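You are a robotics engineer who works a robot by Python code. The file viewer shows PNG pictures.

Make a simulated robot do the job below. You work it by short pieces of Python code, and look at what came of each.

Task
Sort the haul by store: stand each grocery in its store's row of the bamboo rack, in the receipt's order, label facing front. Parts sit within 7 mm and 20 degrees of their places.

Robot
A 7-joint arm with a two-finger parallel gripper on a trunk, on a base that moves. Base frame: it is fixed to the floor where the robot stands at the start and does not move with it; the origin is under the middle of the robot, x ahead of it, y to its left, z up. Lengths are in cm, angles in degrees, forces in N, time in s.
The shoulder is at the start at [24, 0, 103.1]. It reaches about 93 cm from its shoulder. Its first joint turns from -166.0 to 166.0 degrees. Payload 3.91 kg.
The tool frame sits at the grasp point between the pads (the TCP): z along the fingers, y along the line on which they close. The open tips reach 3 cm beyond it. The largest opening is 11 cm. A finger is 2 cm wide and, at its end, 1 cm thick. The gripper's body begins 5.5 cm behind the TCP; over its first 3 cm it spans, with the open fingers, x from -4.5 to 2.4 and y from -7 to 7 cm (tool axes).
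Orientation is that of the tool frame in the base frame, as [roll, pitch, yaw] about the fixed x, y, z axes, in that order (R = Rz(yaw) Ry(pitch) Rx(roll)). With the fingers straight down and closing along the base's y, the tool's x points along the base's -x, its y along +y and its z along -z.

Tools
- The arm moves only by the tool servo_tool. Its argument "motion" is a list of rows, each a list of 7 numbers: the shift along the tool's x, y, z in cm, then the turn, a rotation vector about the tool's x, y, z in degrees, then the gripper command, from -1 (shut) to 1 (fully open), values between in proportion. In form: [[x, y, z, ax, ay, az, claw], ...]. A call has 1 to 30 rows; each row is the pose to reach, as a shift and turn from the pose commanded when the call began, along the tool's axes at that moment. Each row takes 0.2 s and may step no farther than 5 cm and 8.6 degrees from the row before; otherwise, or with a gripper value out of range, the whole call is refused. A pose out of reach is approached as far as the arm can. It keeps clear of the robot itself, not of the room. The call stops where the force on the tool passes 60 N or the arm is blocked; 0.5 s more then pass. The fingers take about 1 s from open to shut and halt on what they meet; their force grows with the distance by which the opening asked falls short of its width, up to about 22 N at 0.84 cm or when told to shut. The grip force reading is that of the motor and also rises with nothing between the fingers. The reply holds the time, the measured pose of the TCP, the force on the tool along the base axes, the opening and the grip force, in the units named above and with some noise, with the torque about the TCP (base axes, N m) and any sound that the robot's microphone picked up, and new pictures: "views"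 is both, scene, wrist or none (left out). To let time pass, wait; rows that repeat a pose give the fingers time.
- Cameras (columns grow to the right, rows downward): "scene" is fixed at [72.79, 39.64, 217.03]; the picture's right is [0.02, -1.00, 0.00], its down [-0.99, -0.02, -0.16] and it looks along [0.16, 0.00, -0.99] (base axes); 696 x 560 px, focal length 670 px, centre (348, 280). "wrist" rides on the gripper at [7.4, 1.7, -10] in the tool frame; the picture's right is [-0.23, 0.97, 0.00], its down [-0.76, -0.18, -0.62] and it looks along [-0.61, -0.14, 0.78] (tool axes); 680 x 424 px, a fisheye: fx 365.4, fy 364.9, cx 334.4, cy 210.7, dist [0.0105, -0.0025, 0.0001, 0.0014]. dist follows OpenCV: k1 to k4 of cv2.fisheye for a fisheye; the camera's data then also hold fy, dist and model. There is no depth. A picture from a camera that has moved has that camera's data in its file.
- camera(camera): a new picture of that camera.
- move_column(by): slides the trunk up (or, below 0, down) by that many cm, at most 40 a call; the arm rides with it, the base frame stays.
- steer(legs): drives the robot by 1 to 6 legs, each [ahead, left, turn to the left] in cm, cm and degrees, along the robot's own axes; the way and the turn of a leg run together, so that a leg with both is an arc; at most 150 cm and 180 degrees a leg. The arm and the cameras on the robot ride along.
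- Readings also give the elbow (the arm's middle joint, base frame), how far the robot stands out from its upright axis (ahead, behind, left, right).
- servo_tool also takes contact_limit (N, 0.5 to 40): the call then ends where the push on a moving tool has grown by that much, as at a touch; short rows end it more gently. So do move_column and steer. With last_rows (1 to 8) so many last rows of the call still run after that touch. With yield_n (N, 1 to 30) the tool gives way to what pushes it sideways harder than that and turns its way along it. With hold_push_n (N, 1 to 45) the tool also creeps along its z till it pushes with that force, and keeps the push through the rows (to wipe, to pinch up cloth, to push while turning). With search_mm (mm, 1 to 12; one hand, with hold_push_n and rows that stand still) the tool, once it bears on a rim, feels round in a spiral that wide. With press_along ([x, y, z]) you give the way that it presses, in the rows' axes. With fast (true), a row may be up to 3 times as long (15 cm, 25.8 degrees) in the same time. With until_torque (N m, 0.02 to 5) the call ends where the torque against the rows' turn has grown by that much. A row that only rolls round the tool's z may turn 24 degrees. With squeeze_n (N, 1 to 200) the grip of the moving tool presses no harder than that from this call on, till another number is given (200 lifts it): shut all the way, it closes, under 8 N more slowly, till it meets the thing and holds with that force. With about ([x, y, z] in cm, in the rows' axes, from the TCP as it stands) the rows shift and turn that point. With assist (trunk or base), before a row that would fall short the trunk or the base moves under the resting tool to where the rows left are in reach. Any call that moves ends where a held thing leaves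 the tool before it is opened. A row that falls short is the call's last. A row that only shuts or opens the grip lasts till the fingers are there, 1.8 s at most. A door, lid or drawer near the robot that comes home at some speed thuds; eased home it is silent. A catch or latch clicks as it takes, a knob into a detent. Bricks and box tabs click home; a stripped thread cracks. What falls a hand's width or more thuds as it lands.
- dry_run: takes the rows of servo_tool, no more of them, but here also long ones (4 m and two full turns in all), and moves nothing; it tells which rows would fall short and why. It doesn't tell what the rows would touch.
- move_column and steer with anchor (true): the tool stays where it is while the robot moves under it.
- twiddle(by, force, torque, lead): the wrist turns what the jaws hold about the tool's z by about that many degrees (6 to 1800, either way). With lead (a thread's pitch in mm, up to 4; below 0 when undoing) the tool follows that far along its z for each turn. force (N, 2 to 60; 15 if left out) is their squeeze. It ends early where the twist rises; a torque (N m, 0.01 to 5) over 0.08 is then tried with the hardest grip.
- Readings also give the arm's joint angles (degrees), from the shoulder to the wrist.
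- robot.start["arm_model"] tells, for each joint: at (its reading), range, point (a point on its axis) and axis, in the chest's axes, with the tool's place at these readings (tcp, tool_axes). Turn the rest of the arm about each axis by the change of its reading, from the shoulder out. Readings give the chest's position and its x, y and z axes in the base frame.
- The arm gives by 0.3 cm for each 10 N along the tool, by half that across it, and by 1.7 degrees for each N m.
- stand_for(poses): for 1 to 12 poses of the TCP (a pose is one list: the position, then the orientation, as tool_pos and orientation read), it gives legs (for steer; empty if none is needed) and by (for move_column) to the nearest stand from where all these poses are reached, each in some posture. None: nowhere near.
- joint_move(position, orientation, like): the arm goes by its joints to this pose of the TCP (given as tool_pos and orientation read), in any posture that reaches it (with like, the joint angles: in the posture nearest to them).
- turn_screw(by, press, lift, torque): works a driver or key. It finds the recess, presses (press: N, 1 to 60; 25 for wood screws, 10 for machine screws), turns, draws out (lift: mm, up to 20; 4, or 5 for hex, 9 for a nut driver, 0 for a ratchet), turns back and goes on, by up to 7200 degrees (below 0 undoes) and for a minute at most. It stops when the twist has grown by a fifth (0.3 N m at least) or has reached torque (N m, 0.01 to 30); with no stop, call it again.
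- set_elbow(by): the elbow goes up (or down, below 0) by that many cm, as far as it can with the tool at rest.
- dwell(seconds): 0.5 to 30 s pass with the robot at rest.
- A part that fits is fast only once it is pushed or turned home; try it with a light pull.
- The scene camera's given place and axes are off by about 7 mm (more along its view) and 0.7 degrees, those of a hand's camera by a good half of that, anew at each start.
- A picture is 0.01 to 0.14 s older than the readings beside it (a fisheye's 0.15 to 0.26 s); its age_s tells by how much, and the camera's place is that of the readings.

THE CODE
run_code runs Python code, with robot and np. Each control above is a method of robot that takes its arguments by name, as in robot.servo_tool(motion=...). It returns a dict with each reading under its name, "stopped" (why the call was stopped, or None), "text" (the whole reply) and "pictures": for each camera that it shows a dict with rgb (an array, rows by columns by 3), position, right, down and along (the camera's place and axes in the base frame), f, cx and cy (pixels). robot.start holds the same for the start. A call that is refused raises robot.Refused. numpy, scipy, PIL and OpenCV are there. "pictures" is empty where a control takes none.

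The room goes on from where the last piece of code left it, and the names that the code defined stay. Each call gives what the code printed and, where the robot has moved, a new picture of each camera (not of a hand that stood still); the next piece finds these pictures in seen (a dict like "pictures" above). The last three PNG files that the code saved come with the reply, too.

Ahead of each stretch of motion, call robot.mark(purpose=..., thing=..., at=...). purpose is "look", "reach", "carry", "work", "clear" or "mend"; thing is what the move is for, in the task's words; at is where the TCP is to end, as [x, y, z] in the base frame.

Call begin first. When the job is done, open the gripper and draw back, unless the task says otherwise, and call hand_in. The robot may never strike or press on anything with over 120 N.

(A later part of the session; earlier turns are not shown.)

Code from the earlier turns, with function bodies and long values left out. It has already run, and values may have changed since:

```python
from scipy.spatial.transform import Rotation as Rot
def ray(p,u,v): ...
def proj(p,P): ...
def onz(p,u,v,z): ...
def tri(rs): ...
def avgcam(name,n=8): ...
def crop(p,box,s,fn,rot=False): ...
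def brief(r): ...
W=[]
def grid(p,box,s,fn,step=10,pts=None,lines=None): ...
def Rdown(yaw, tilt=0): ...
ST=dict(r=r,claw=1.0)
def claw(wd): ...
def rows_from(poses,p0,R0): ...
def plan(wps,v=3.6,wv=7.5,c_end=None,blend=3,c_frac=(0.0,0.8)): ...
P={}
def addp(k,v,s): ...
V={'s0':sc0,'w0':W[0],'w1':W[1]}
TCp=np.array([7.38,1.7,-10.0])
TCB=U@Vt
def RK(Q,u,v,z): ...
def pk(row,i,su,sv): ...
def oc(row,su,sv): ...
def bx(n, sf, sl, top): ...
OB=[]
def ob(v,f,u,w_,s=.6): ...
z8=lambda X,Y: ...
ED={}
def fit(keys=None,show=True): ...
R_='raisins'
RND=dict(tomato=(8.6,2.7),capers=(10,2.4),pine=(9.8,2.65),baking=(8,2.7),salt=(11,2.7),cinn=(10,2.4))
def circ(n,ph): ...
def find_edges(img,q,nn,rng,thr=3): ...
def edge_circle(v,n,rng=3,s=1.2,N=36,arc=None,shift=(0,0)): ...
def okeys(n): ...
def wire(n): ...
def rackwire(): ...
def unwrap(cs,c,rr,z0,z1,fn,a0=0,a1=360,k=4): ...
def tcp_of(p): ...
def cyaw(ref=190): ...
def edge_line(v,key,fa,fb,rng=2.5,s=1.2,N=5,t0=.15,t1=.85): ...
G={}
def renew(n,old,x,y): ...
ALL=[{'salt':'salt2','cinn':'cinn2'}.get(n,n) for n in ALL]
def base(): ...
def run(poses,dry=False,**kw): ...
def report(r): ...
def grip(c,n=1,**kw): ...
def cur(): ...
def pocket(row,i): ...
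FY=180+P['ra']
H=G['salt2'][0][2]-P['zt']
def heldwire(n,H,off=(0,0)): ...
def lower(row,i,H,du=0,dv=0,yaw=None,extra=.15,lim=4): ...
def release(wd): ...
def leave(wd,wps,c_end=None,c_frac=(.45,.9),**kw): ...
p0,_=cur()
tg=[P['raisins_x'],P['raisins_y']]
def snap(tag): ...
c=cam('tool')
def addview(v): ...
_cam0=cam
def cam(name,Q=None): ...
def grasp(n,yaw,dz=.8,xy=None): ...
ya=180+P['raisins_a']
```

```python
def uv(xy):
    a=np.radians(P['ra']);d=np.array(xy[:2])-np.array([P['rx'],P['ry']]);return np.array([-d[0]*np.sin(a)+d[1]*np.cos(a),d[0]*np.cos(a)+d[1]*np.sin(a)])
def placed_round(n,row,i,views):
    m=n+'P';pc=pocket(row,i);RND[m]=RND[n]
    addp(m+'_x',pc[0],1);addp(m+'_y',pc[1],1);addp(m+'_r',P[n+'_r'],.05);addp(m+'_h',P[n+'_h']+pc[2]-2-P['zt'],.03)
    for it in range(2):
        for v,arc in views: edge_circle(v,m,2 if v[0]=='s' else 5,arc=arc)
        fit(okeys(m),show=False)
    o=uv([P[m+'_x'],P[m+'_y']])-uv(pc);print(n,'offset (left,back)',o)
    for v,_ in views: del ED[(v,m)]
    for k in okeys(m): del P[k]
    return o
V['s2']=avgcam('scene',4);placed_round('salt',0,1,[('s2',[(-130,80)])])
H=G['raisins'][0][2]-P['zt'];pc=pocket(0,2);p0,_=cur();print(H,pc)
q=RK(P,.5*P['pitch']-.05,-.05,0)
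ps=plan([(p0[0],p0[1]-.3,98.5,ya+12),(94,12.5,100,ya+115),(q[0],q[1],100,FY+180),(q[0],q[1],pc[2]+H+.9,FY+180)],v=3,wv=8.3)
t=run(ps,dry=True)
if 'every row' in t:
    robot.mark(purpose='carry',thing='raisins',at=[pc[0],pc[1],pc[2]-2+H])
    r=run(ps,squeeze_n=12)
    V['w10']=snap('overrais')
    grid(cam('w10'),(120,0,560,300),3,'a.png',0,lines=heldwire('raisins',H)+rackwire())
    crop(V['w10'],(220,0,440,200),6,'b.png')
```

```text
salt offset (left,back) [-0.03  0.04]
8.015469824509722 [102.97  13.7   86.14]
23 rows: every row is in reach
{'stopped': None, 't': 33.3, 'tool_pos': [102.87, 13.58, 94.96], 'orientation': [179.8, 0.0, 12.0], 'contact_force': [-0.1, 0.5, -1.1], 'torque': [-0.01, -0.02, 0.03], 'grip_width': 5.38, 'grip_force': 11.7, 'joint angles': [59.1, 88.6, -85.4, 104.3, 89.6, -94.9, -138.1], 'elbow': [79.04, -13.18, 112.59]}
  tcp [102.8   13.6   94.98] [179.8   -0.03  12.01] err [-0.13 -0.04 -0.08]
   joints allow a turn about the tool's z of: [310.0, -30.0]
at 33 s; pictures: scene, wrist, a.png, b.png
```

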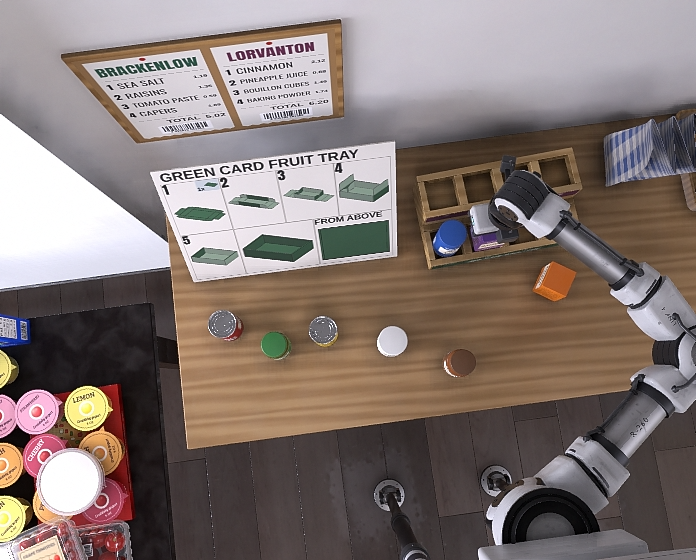

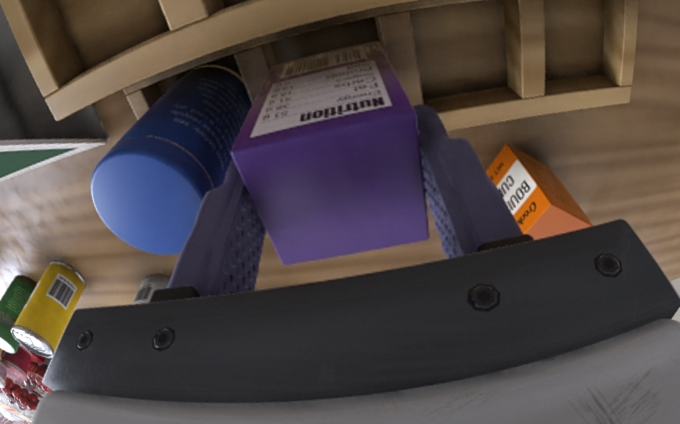

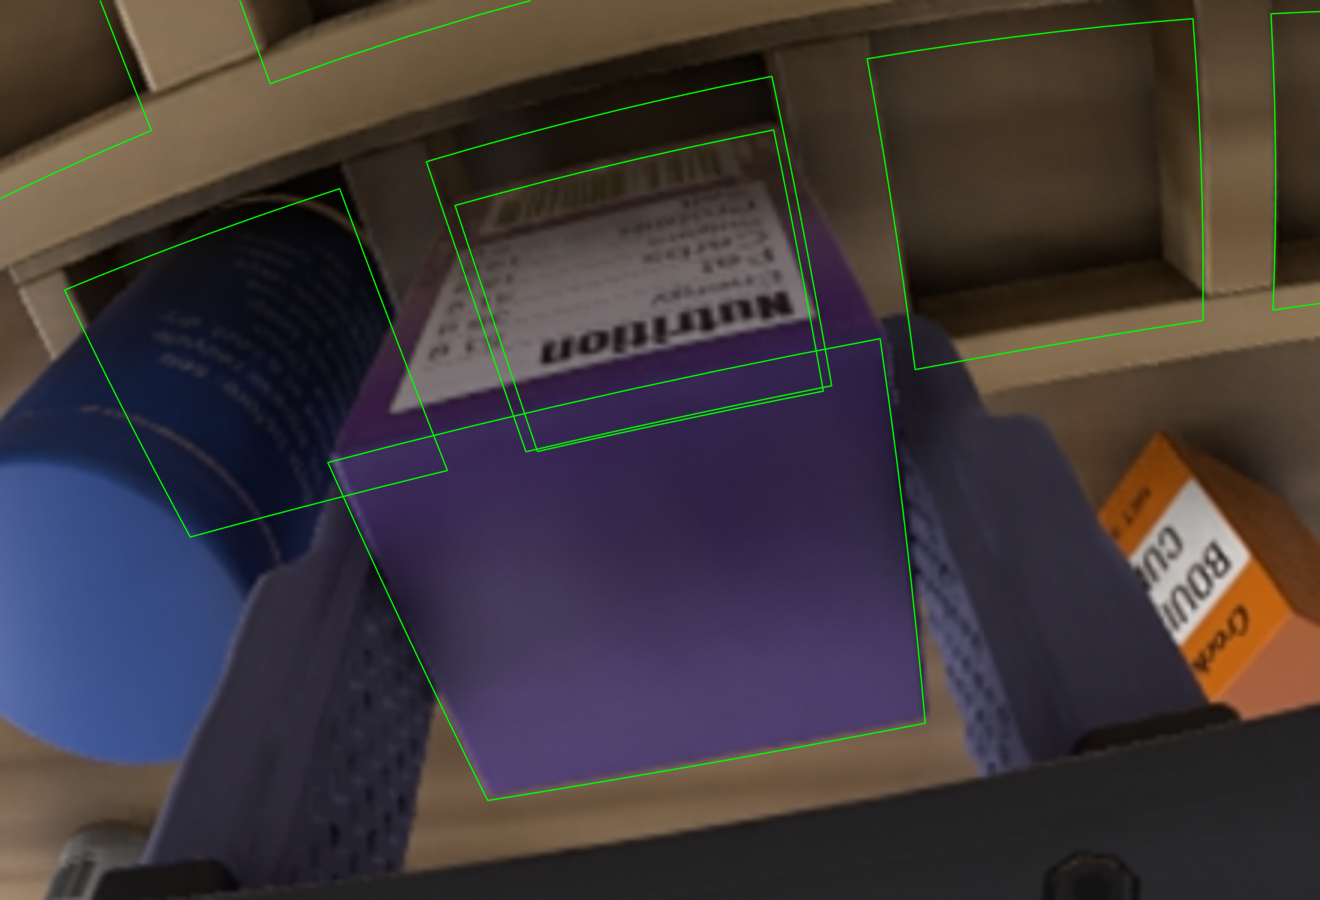

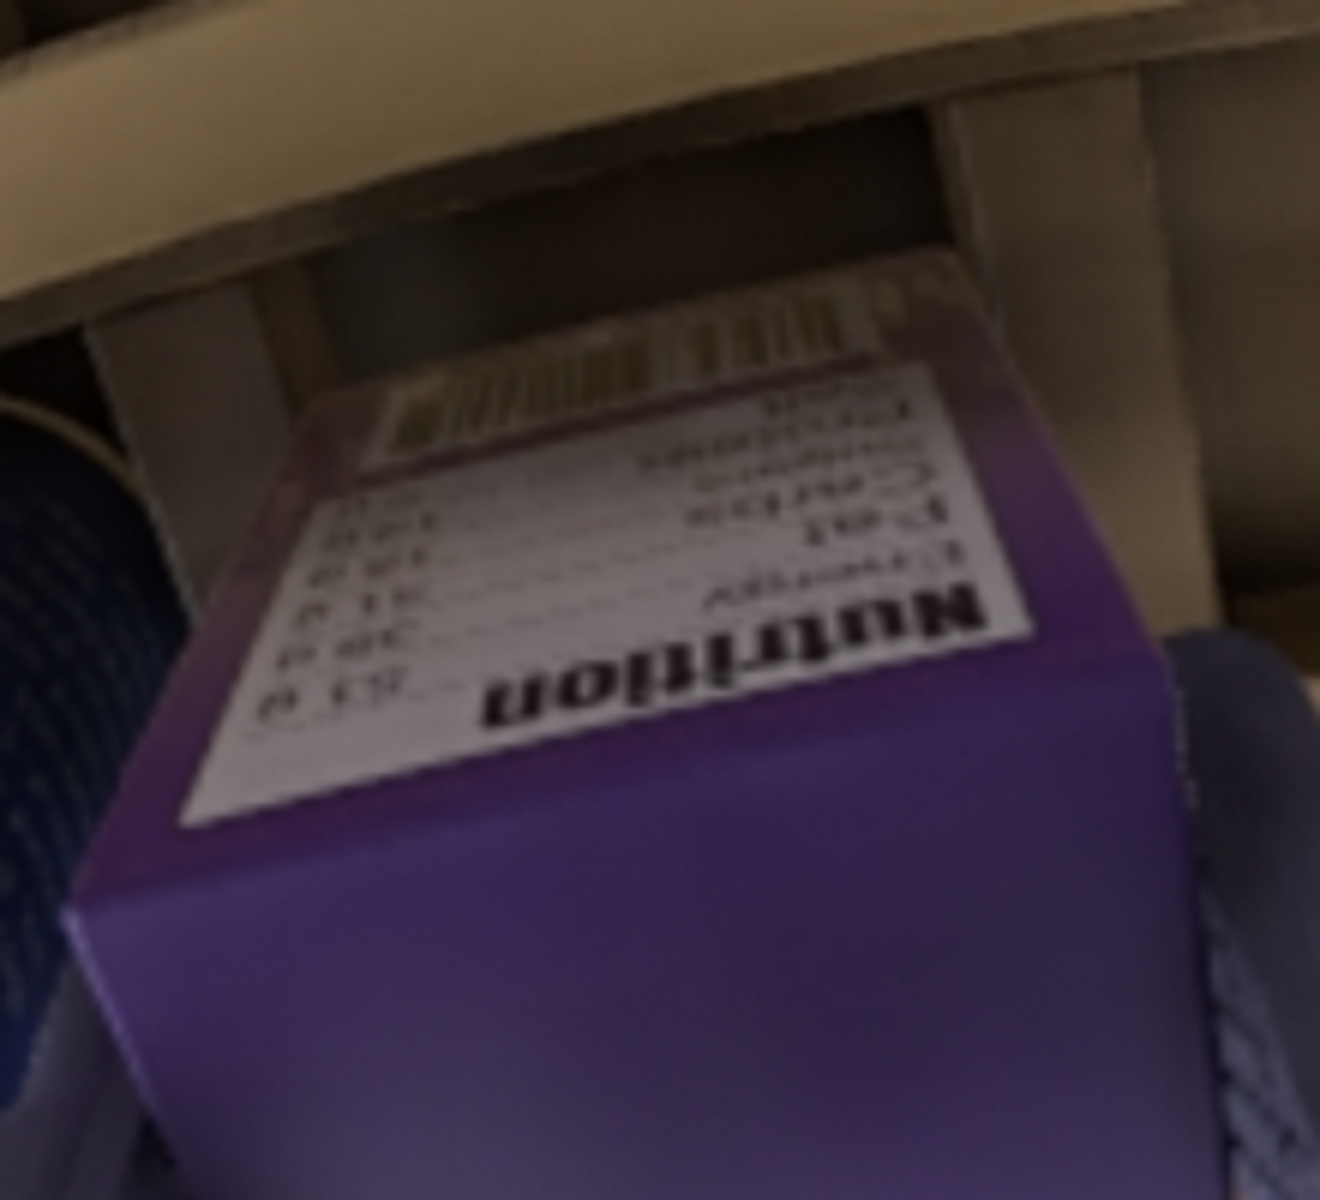

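```python
addp('fx',0,.4);addview('w10')
OB=[o for o in OB if o[0]!='tool']
for sx,sy,q in[(1,-1,(196.5,157.3)),(-1,-1,(215.3,194.3)),(1,1,(477.3,95.7)),(-1,1,(479,141))]:
    ob('tool',(lambda sx,sy:lambda Q:np.array([Q['fx']+sx*Q['fw'],sy*Q['fy'],Q['fz']]))(sx,sy),*q,1)
for sy,q in[(-1,(324.3,124.3)),(1,(335.7,121.2))]:
    ob('tool',(lambda sy:lambda Q:np.array([Q['fx']+Q['fw'],sy*(Q['fy']-5.515),Q['fz']]))(sy),*q,.7)
grid(V['w10'],(395,0,645,140),6,'a.png');grid(V['w10'],(20,0,290,140),5,'b.png')
```

```text
at 33 s; pictures: a.png, b.png
```

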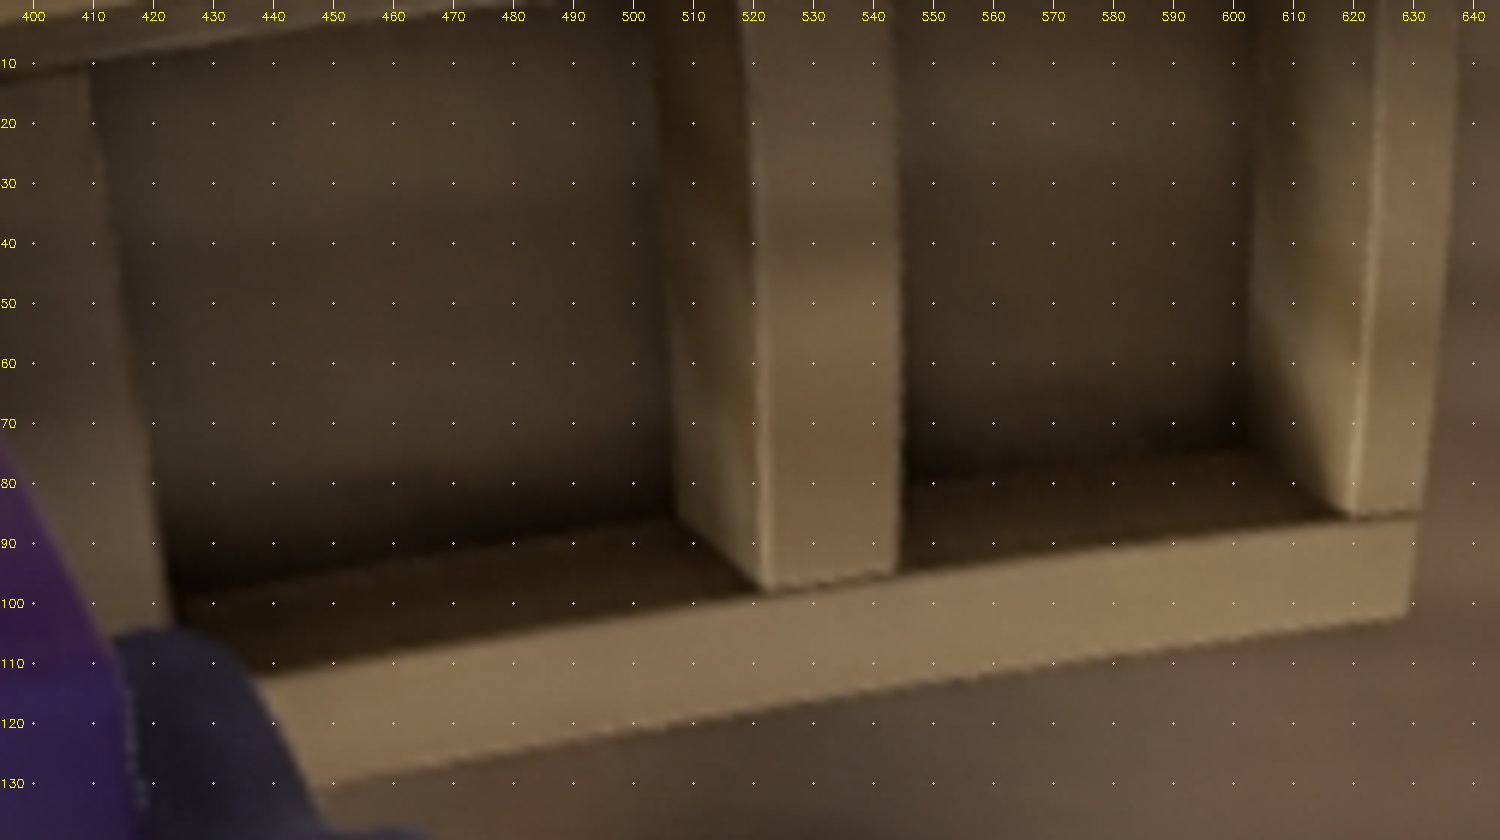

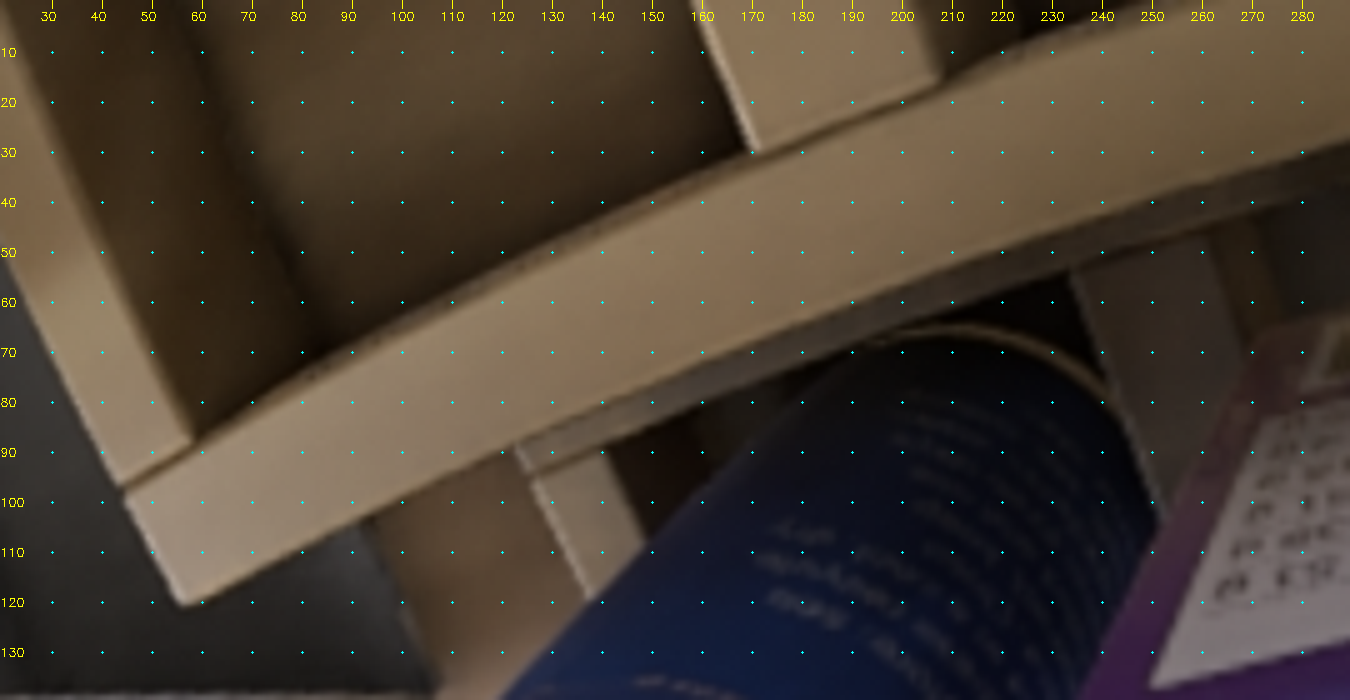

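```python
for f,q in [(pk(0,3,-1,-1),(521.3,98.3)),(pk(0,4,1,-1),(544.3,95.2)),(pk(0,4,-1,-1),(618.7,86)),(oc(0,-1,-1),(629.3,102.3)),(pk(0,3,1,1),(409,10)),
            (oc(1,1,-1),(56,121.3)),(pk(1,1,1,-1),(58.7,88.5)),(pk(1,1,-1,-1),(170,31)),(pk(1,2,1,-1),(208.5,15.8)),(pk(0,1,1,1),(140.5,88.3)),(pk(0,1,-1,1),(233,53.5)),(pk(0,2,1,1),(261,45.3)),(pk(0,2,-1,1),(378,16.2))]: ob('w10',f,*q,.8)
R=fit(show=('wt','wr','w10','r','z','f','p','a','b','L','t','D','st','sr'))
def held_offset(v,n,H):
    """offset of the held thing's top in the tool frame, from its edges in the hand picture"""
    t=dict(V['tool']);t['rgb']=V[v]['rgb'];V['ht']=t;m='held'
    for k in okeys(m): del P[k]
    addp(m+'_x',.2,1);addp(m+'_y',0,1);addp(m+'_h',H-P[n+'_h']-P['zt'],.1)
    for it in range(2):
        if n in RND:
            if it==0:addp(m+'_r',P[n+'_r'],.05)
            edge_circle('ht',m,6 if it==0 else 3,arc=[(-40,41),(130,231)])
        else:
            if it==0:addp(m+'_a',0,2);addp(m+'_d',P[n+'_d'],.05);addp(m+'_w',P[n+'_w'],.05)
            for k,(a,b) in enumerate([((-1,-1,1),(-1,1,1)),((1,1,1),(-1,1,1)),((1,-1,1),(-1,-1,1)),((1,-1,1),(1,1,1))]): edge_line('ht',f'h{k}',bx(m,*a),bx(m,*b),4 if it==0 else 2.5)
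        fit(okeys(m),show=it==1)
    o=np.array([P[m+'_x'],P[m+'_y']])
    for k in [k for k in ED if k[0]=='ht']: del ED[k]
    for k in okeys(m): del P[k]
    return o
H=G['raisins'][0][2]-P['zt'];FY=180+P['ra']
off=held_offset('w10','raisins',H)
p0,R0=cur();b=p0+np.array([P['w10#t'+a] for a in 'xyz'])+R0.apply([off[0],off[1],H]);print('bottom vs pocket',uv(b)-uv(pocket(0,2)),b[2]-P['zf'])
grid(cam('w10'),(20,0,660,300),2,'a.png',0,lines=heldwire('raisins',H,off)+rackwire())
```

```text
rms 0.59 wtx=-0.05(0.03) wrx=-0.15(0.11) wty=0.47(0.15) wry=-0.01(0.08) wtz=0.83(0.18) wrz=0.63(0.09) stx=0.42(0.44) srx=-0.34(0.20) sty=0.45(0.47) sry=-0.45(0.20) stz=-0.98(0.36) srz=-0.13(0.12) rx=103.99(0.04) ry=9.99(0.04) ra=12.19(0.12) pitch=7.61(0.02) a=3.00(0.01) b=2.99(0.01) L=15.59(0.04) t=1.30(0.03) D=8.58(0.03) zf=86.03(0.23) zb=92.04(0.23) zt=82.46(0.24) fw=1.01(0.02) fz=2.98(0.22) fy=5.74(0.02) bouillon_x=94.03(0.06) bouillon_y=-0.12(0.05) bouillon_a=65.78(0.37) bouillon_d=5.00(0.04) bouillon_w=5.38(0.05) bouillon_h=7.27(0.08) raisins_x=91.53(0.06) raisins_y=35.22(0.05) raisins_a=36.15(0.39) raisins_d=4.90(0.05) raisins_w=5.35(0.04) raisins_h=8.65(0.06) tomato_x=83.52(0.18) tomato_y=64.33(0.32) tomato_r=2.61(0.05) tomato_h=8.58(1.49) pine_x=82.86(0.07) pine_y=45.24(0.08) pine_r=2.56(0.03) pine_h=9.58(0.11) baking_x=81.18(0.13) baking_y=32.03(0.11) baking_r=2.86(0.05) baking_h=8.01(1.50) fx=-0.17(0.06) w10#tx=-0.03(0.06) w10#rx=0.02(0.07) w10#ty=0.05(0.05) w10#ry=0.04(0.08) w10#tz=0.07(0.05) w10#rz=-0.03(0.07)
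rms 0.61 held_x=0.20(0.04) held_y=0.04(0.02) held_h=-83.03(0.07) held_a=-0.42(0.48) held_d=4.90(0.05) held_w=5.36(0.04)
bottom vs pocket [-0.04 -0.22] 0.9082625956809807
at 33 s; pictures: a.png
```

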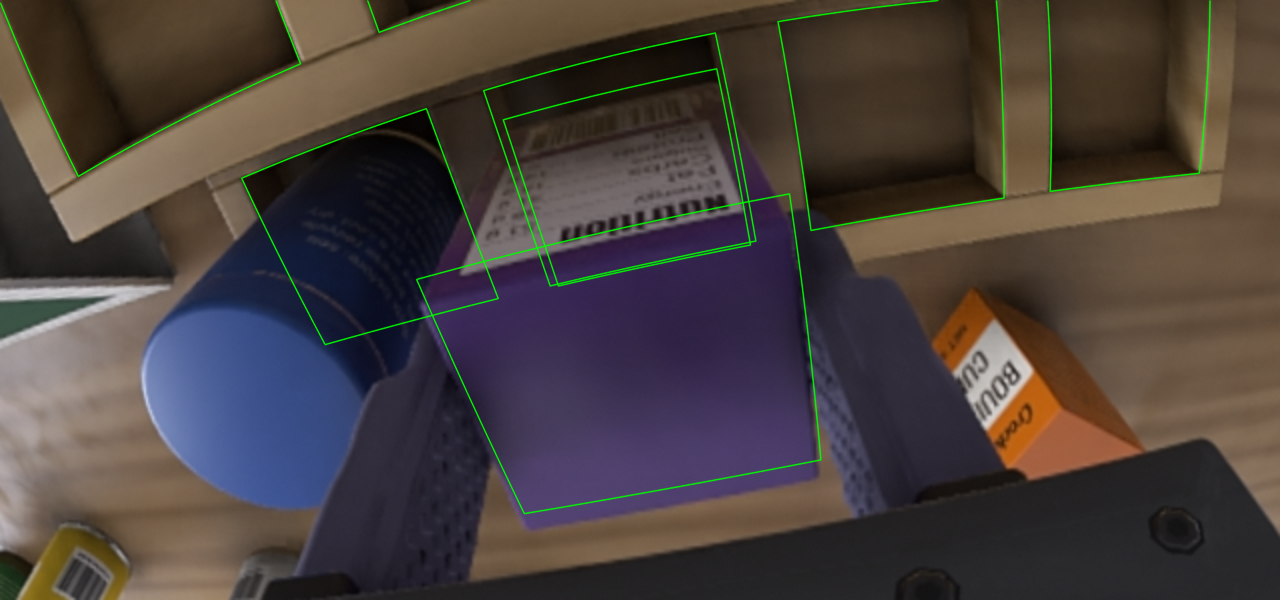

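```python
def held_offset(v,n,H,x0=None):
    t=dict(V['tool']);t['rgb']=V[v]['rgb'];V['ht']=t;m='held'
    for k in okeys(m): del P[k]
    addp(m+'_x',P['fx'] if x0 is None else x0,1);addp(m+'_y',0,1);addp(m+'_h',H-P[n+'_h']-P['zt'],.1)
    for it in range(2):
        if n in RND:
            if it==0:addp(m+'_r',P[n+'_r'],.05)
            edge_circle('ht',m,6 if it==0 else 3,arc=[(-40,41),(130,231)])
        else:
            if it==0:addp(m+'_a',0,2);addp(m+'_d',P[n+'_d'],.05);addp(m+'_w',P[n+'_w'],.05)
            for k,(a,b) in enumerate([((-1,-1,1),(-1,1,1)),((1,1,1),(-1,1,1)),((1,-1,1),(-1,-1,1)),((1,-1,1),(1,1,1))]): edge_line('ht',f'h{k}',bx(m,*a),bx(m,*b),5 if it==0 else 2.5)
        fit(okeys(m),show=it==1)
    o=np.array([P[m+'_x'],P[m+'_y']])
    for k in [k for k in ED if k[0]=='ht']: del ED[k]
    for k in okeys(m): del P[k]
    return o
off=held_offset('w10','raisins',H)
p0,R0=cur();b=p0+np.array([P['w10#t'+a] for a in 'xyz'])+R0.apply([off[0],off[1],H]);print('bottom vs pocket',uv(b)-uv(pocket(0,2)),b[2]-P['zf'],'tcp vs pocket',uv(p0)-uv(pocket(0,2)))
grid(cam('w10'),(20,0,660,300),2,'a.png',0,lines=heldwire('raisins',H,off)+rackwire())
V['s3']=avgcam('scene',4)
grid(cam('s3'),(420,190,540,275),10,'b.png',0,lines=heldwire('raisins',H,off)+rackwire())
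```

```text
rms 0.6 held_x=-0.16(0.05) held_y=0.04(0.02) held_h=-83.02(0.06) held_a=0.28(0.47) held_d=4.88(0.04) held_w=5.38(0.04)
bottom vs pocket [-0.04 -0.58] 0.9080774151054811 tcp vs pocket [-0.03 -0.4 ]
at 33 s; pictures: a.png, b.png
```

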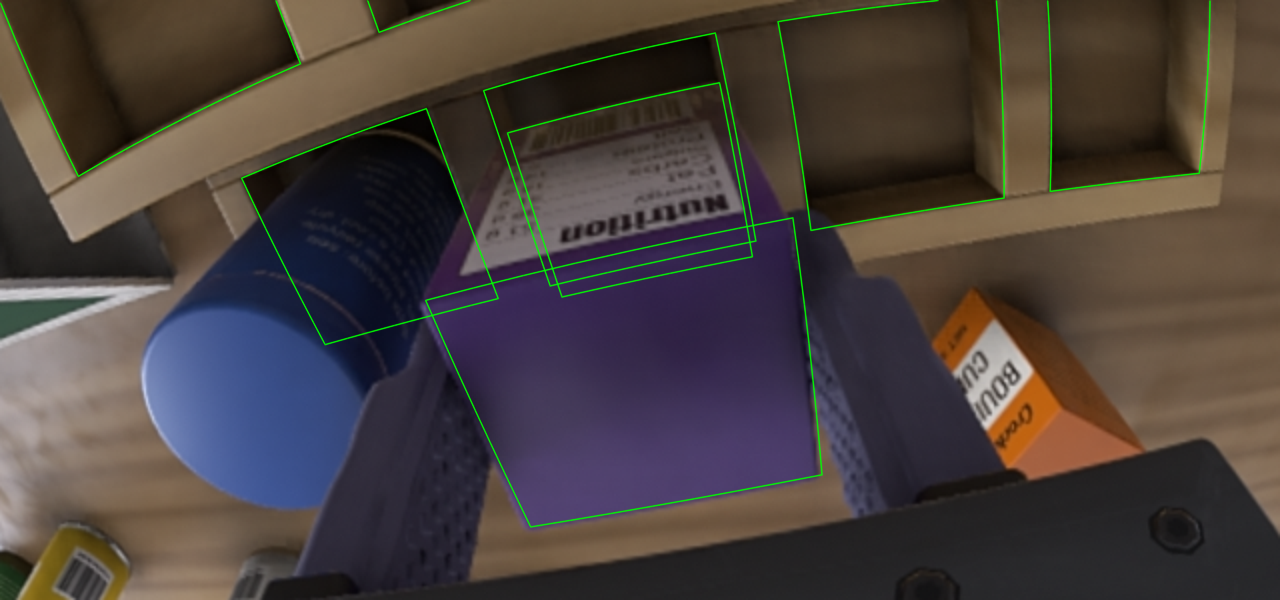

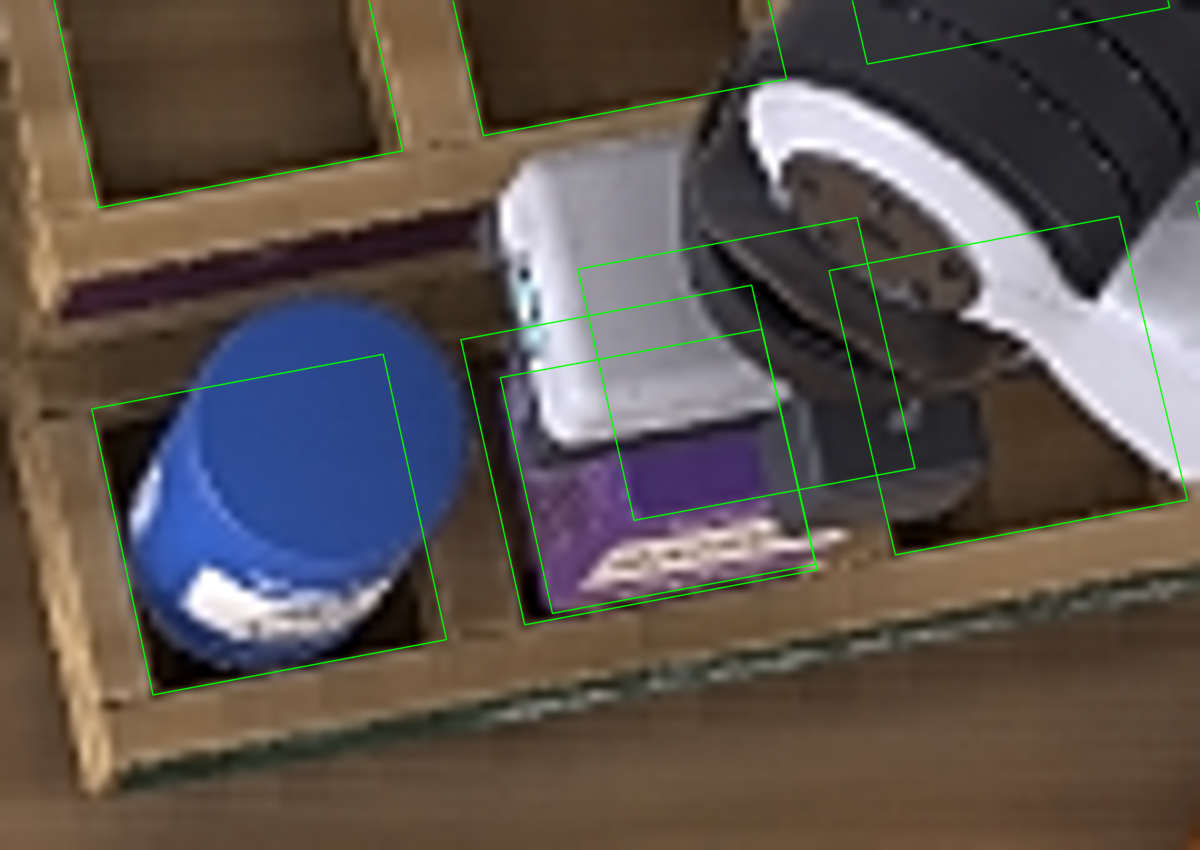

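```python
def lower(row,i,H,du=0,dv=0,yaw=None,extra=.15,lim=4):
    yaw=FY if yaw is None else yaw
    q=RK(P,(2.5-i)*P['pitch']+du,row*P['D']+dv,(P['zb'] if row else P['zf'])-2+H-extra)
    p0,_=cur();n=int(np.ceil((p0[2]-.2-q[2])/.5))
    ps=[(np.r_[q[:2],z],Rdown(yaw),-1.0) for z in np.linspace(p0[2]-.2,q[2],n+1)]
    r=run(ps,contact_limit=lim);ST['gap']=cur()[0][2]-q[2]-extra;print('  above floor by',round(ST['gap'],2),'tcp uv',uv(cur()[0])-uv(pocket(row,i)));return r
r=lower(0,2,H,du=-.05,dv=.16,yaw=FY+180.2)
```

```text
{'stopped': "stopped in row 7: the force on the tool changed by as much as was asked; the commanded pose now lies on the row's line, as far along as the tool got", 't': 35.5, 'tool_pos': [103.34, 13.81, 92.12], 'orientation': [-179.9, -0.1, 12.4], 'contact_force': [-0.6, 0.0, -0.8], 'torque': [0.0, 0.0, -0.02], 'grip_width': 5.38, 'grip_force': 11.1, 'joint angles': [58.7, 86.5, -88.2, 103.2, 87.0, -92.5, -139.3], 'elbow': [78.55, -12.6, 111.44]}
  tcp [103.38  13.74  92.22] [-179.86   -0.09   12.4 ] err None
   joints allow a turn about the tool's z of: [310.0, -30.0]
   stopped in row 7: the force on the tool changed by as much as was asked; the commanded pose now lies on the row's line, as far along as the tool got
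  above floor by 0.08 tcp uv [-0.01  0.2 ]
at 36 s; pictures: scene, wrist
```

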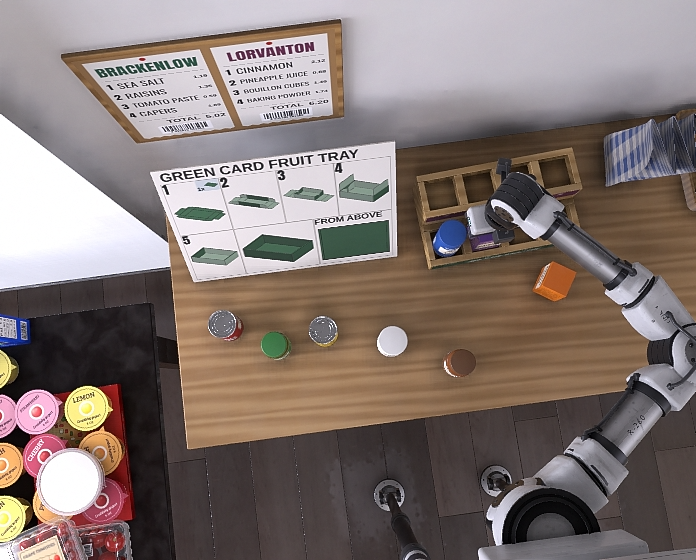

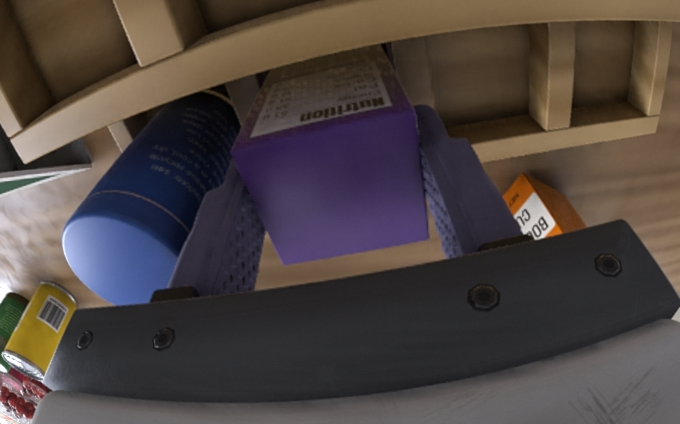

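```python
V['w11']=snap('setrais')
def uw(n,vs,fn,dr=0): unwrap([cam(v) for v in vs],(P[n+'_x'],P[n+'_y']),P[n+'_r']+dr,P['zt'],P['zt']+P[n+'_h'],fn)
uw('tomato',['s0','w8'],'a.png');uw('pine',['w1','w8','w9','w11'],'b.png',.05);uw('capers',['s0','w8','w11'],'c.png')
o,d=ray(cam('s0'),395.5,141.5);o1,d1=ray(cam('w7'),484,41);_,d2=ray(cam('w7'),546,235);nn=np.cross(d1,d2)
print('sign top',o+d*((o1-o)@nn)/(d@nn),'foot',onz(cam('s0'),397,257,82.5),onz(cam('s0'),194,282,82.5))
```

```text
sign top [114.71  32.82 106.43] foot [98.95 30.8  82.5 ] [92.75 72.31 82.5 ]
at 36 s; pictures: a.png, b.png, c.png
```

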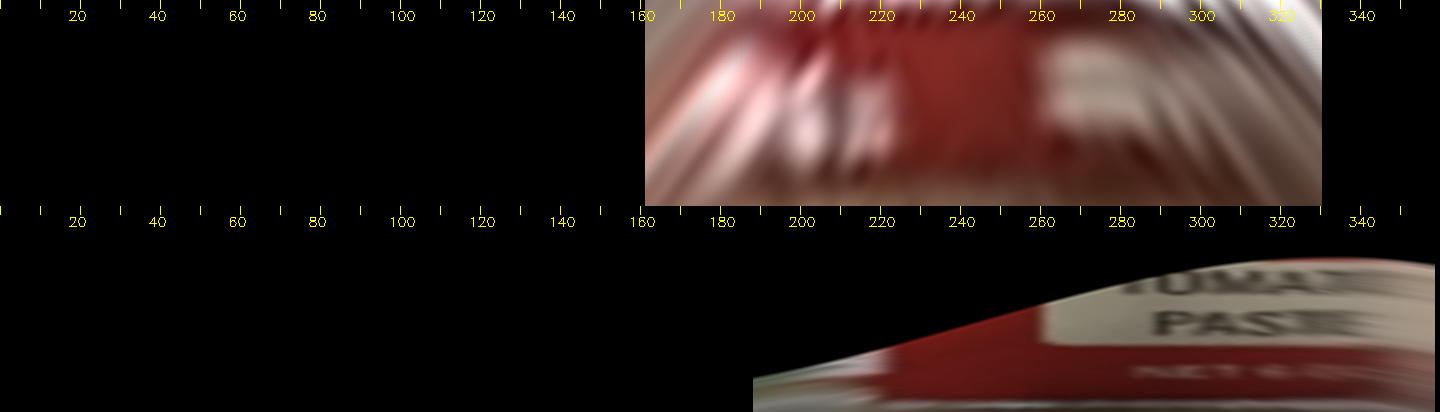

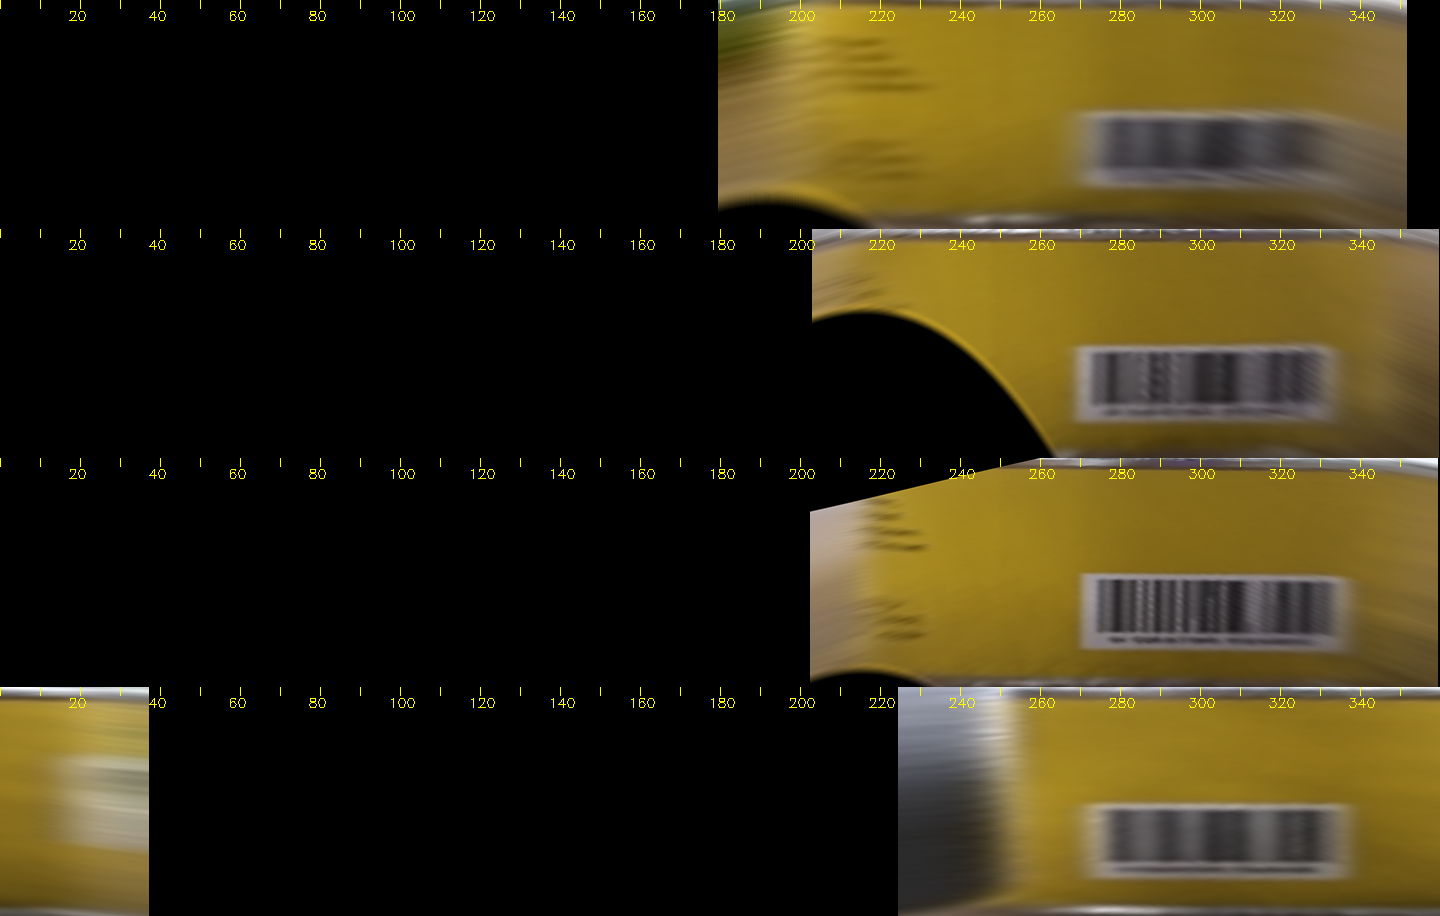

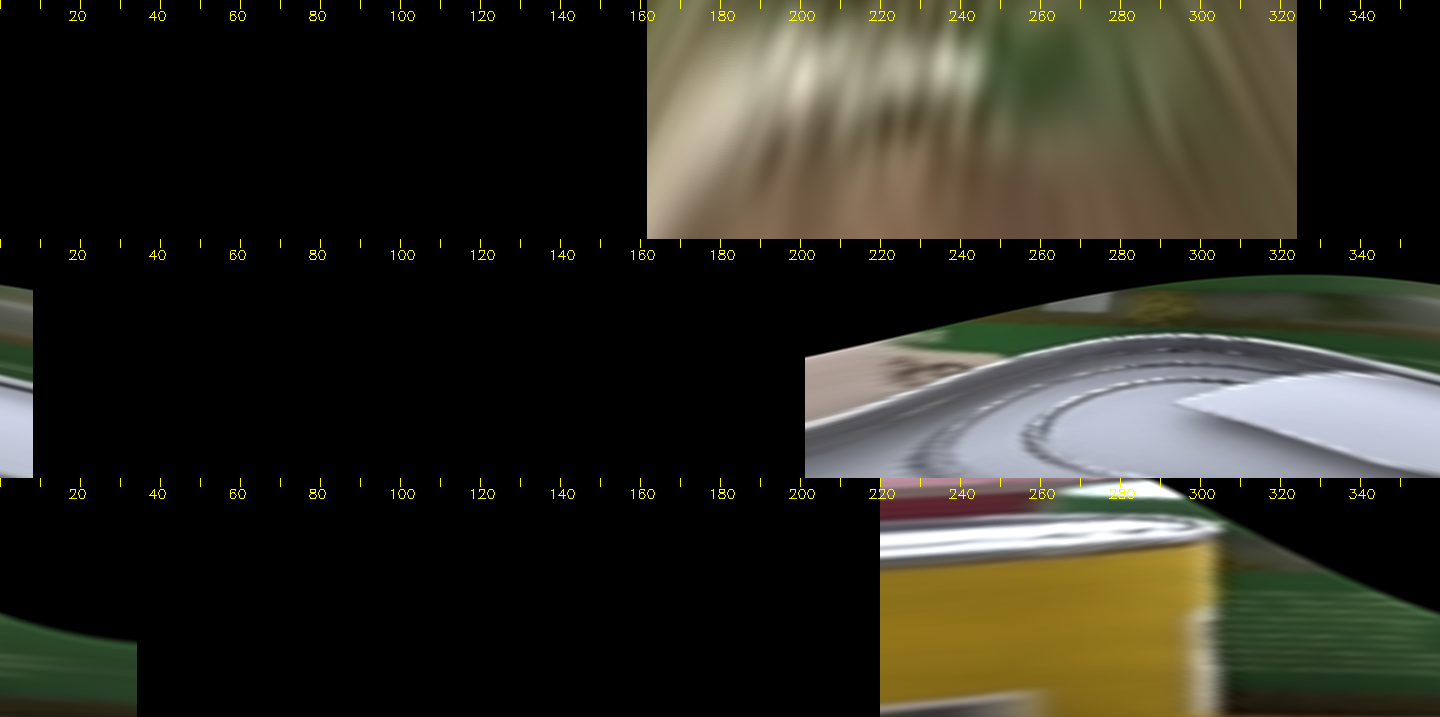

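```python
def cyaw(ref=None):
    y=cur()[1].as_euler('xyz',degrees=True)[2];ref=ST.get('yaw',190) if ref is None else ref;return (y-ref+180)%360-180+ref
def go(wps,c_end=None,c_frac=(.4,.41),v=3.8,wv=8.3,blend=2.5,**kw):
    ps=plan(wps,v=v,wv=wv,c_end=c_end,c_frac=c_frac,blend=blend)
    t=run(ps,dry=True)
    if 'every row' not in t: raise RuntimeError('not in reach')
    r=run(ps,**kw);ST['yaw']=wps[-1][3];return r
ST['yaw']=372
p0,_=cur();tg=[P['tomato_x'],P['tomato_y']]
wps=[(p0[0],p0[1],101,FY+180),(91,33,102,350),(tg[0],tg[1],100,317),(tg[0],tg[1],96,315.5)]
run(plan(wps+[(tg[0],tg[1],90,315.5)]),dry=True)
robot.mark(purpose='clear',thing='raisins',at=[p0[0],p0[1],101])
r=grip(claw(5.95))
robot.mark(purpose='reach',thing='tomato paste',at=tg+[90.2])
r=go(wps,c_end=claw(8))
V['w12']=snap('pretom');ALL.remove('raisins')
grid(cam('w12'),(0,0,680,424),2,'a.png',0,lines=wire('tomato'))
uw('tomato',['w12'],'b.png')
```

```text
22 rows: every row is in reach
{'stopped': None, 't': 36.3, 'tool_pos': [103.35, 13.81, 92.12], 'orientation': [-179.9, -0.1, 12.4], 'contact_force': [0.1, -0.2, 0.9], 'torque': [-0.03, -0.01, 0.0], 'grip_width': 6.01, 'grip_force': 0.0, 'joint angles': [58.7, 86.5, -88.2, 103.1, 87.0, -92.5, -139.3], 'elbow': [78.55, -12.6, 111.44]}
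  tcp [103.39  13.74  92.22] [-179.86   -0.1    12.4 ] err None
   mean force: [-0.16, 0.17, -0.83]
   joints allow a turn about the tool's z of: [310.0, -30.0]
20 rows: every row is in reach
{'stopped': None, 't': 40.8, 'tool_pos': [83.53, 64.17, 95.84], 'orientation': [180.0, 0.1, -44.8], 'contact_force': [0.3, 0.3, 0.4], 'torque': [0.02, -0.04, -0.02], 'grip_width': 8.0, 'grip_force': 0.0, 'joint angles': [-11.7, 95.6, -92.0, 78.2, 96.0, -89.0, -36.7], 'elbow': [85.52, 28.18, 116.5]}
  tcp [83.58 64.16 95.91] [-180.      0.12  -44.74] err [ 0.06 -0.16 -0.09]
   joints allow a turn about the tool's z of: [210.0, -130.0]
at 41 s; pictures: scene, wrist, a.png, b.png
```

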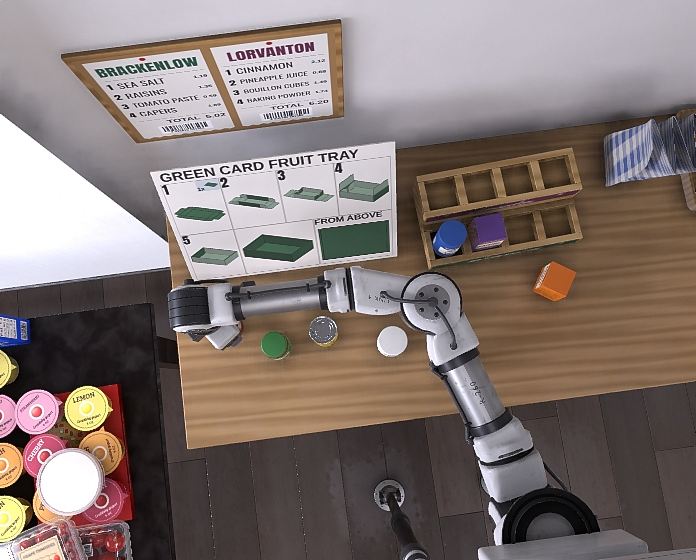

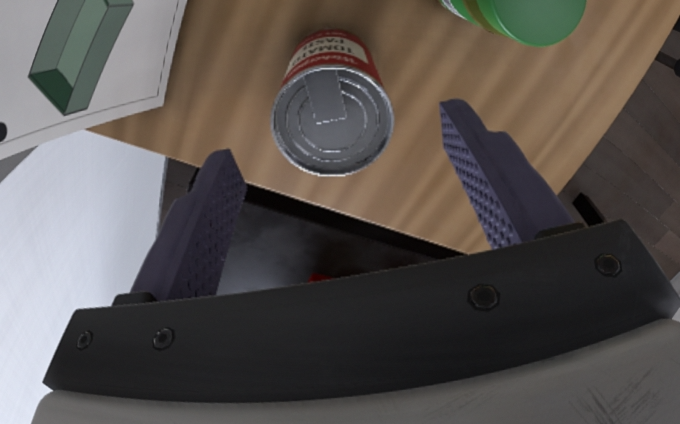

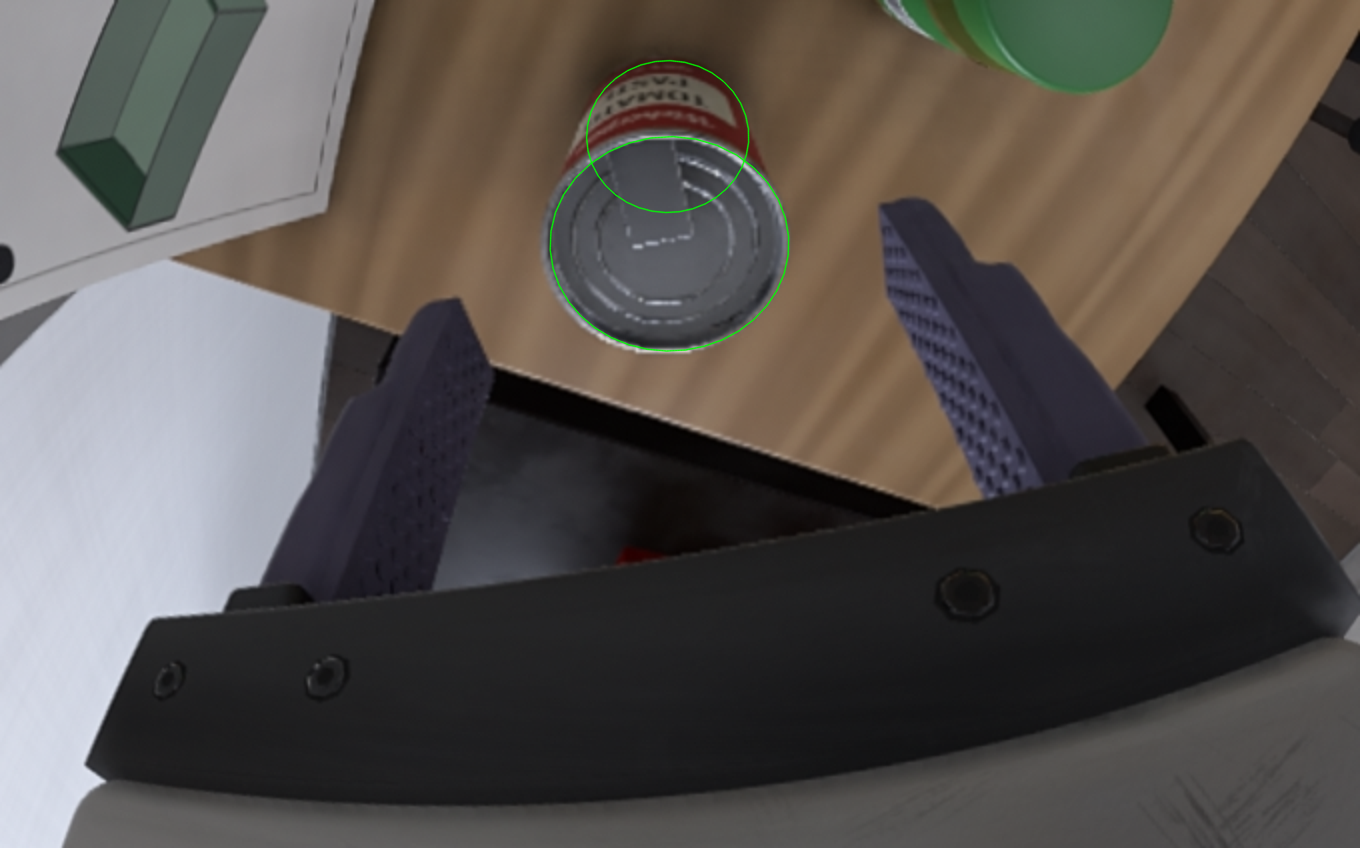

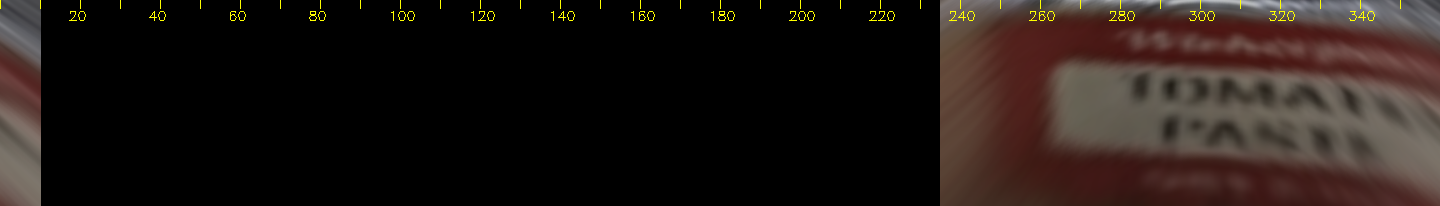

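```python
def grasp_xy(n,yaw): 
    return np.array([P[n+'_x'],P[n+'_y']])-.5*P['fx']*np.array([np.cos(np.radians(yaw)),np.sin(np.radians(yaw))])
c=cam('w12');z=P['zt']+8.6
e=[onz(c,*q,z) for q in[(271,120),(394.5,120),(332,67),(332,176)]];print(e,np.linalg.norm(e[0]-e[1]),np.linalg.norm(e[2]-e[3]))
from scipy.optimize import least_squares
cc=least_squares(lambda x:[np.hypot(*(q[:2]-x[:2]))-x[2] for q in e],[83.5,64.3,2.6]).x;print(cc)
for k,v in zip('xyrh',list(cc)+[8.6]): addp('tomato_'+k,v,.1)
r=grasp('tomato',315.5,xy=grasp_xy('tomato',315.5))
assert 5<r['grip_width']<5.7
H=G['tomato'][0][2]-P['zt'];pc=pocket(0,3);p0,_=cur()
V['w13']=snap('griptom');off=held_offset('w13','tomato',H,-.1)
q=pc[:2]-Rdown(FY).apply([off[0],0,0])[:2]
robot.mark(purpose='carry',thing='tomato paste',at=[q[0],q[1],pc[2]-2+H])
r=go([(p0[0]+.5,p0[1]-.5,102.5,298),(89,38,103,258),(95,12,102,215),(q[0],q[1],100,FY),(q[0],q[1],pc[2]+H+.9,FY)],squeeze_n=12)
V['w14']=snap('overtom');off=held_offset('w14','tomato',H,off[0])
grid(cam('w14'),(120,0,560,300),3,'a.png',0,lines=heldwire('tomato',H,off)+rackwire())
```

```text
[array([86.02, 65.51, 91.06]), array([81.44, 62.71, 91.06]), array([84.99, 62.12, 91.06]), array([82.22, 66.65, 91.06])] 5.365969612771898 5.305389635432715
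[83.57 64.36  2.68]
{'stopped': None, 't': 42.1, 'tool_pos': [83.57, 64.36, 90.25], 'orientation': [-180.0, 0.1, -44.2], 'contact_force': [-0.4, 0.1, -0.5], 'torque': [0.01, 0.02, -0.02], 'grip_width': 8.0, 'grip_force': 0.1, 'joint angles': [-12.2, 91.1, -95.6, 77.8, 92.3, -84.7, -37.1], 'elbow': [85.49, 28.28, 113.94]}
  tcp [83.56 64.43 90.25] [179.95   0.1  -44.29] err [-0.07  0.12 -0.01]
   joints allow a turn about the tool's z of: [210.0, -130.0]
{'stopped': None, 't': 44.6, 'tool_pos': [83.57, 64.35, 90.27], 'orientation': [-180.0, 0.1, -44.2], 'contact_force': [0.4, 0.5, 0.2], 'torque': [0.01, -0.02, 0.02], 'grip_width': 5.2, 'grip_force': 6.6, 'joint angles': [-12.2, 91.1, -95.6, 77.8, 92.3, -84.7, -37.1], 'elbow': [85.49, 28.28, 113.94]}
  tcp [83.56 64.42 90.27] [179.96   0.1  -44.29] err [-0.08  0.12  0.01]
   mean force: [0.18, 0.02, -0.02]
   joints allow a turn about the tool's z of: [210.0, -130.0]
rms 0.62 held_x=-0.15(0.07) held_y=-0.10(0.03) held_h=-83.23(0.09) held_r=2.66(0.03)
23 rows: every row is in reach
{'stopped': None, 't': 49.9, 'tool_pos': [104.67, 5.85, 95.52], 'orientation': [-179.8, 0.2, -168.0], 'contact_force': [1.9, -9.5, 15.3], 'torque': [0.04, 0.18, 0.12], 'grip_width': 5.17, 'grip_force': 11.0, 'joint angles': [65.3, 97.5, -92.6, 99.2, 96.9, -86.4, 30.2], 'elbow': [75.79, -15.68, 118.01]}
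  tcp [104.7    5.81  95.6 ] [-179.79    0.1  -168.06] err [ 0.06 -0.43  0.87]
   joints allow a turn about the tool's z of: [150.0, -200.0]
rms 0.62 held_x=-0.18(0.07) held_y=0.03(0.04) held_h=-83.25(0.09) held_r=2.67(0.03)
at 50 s; pictures: scene, wrist, a.png
```

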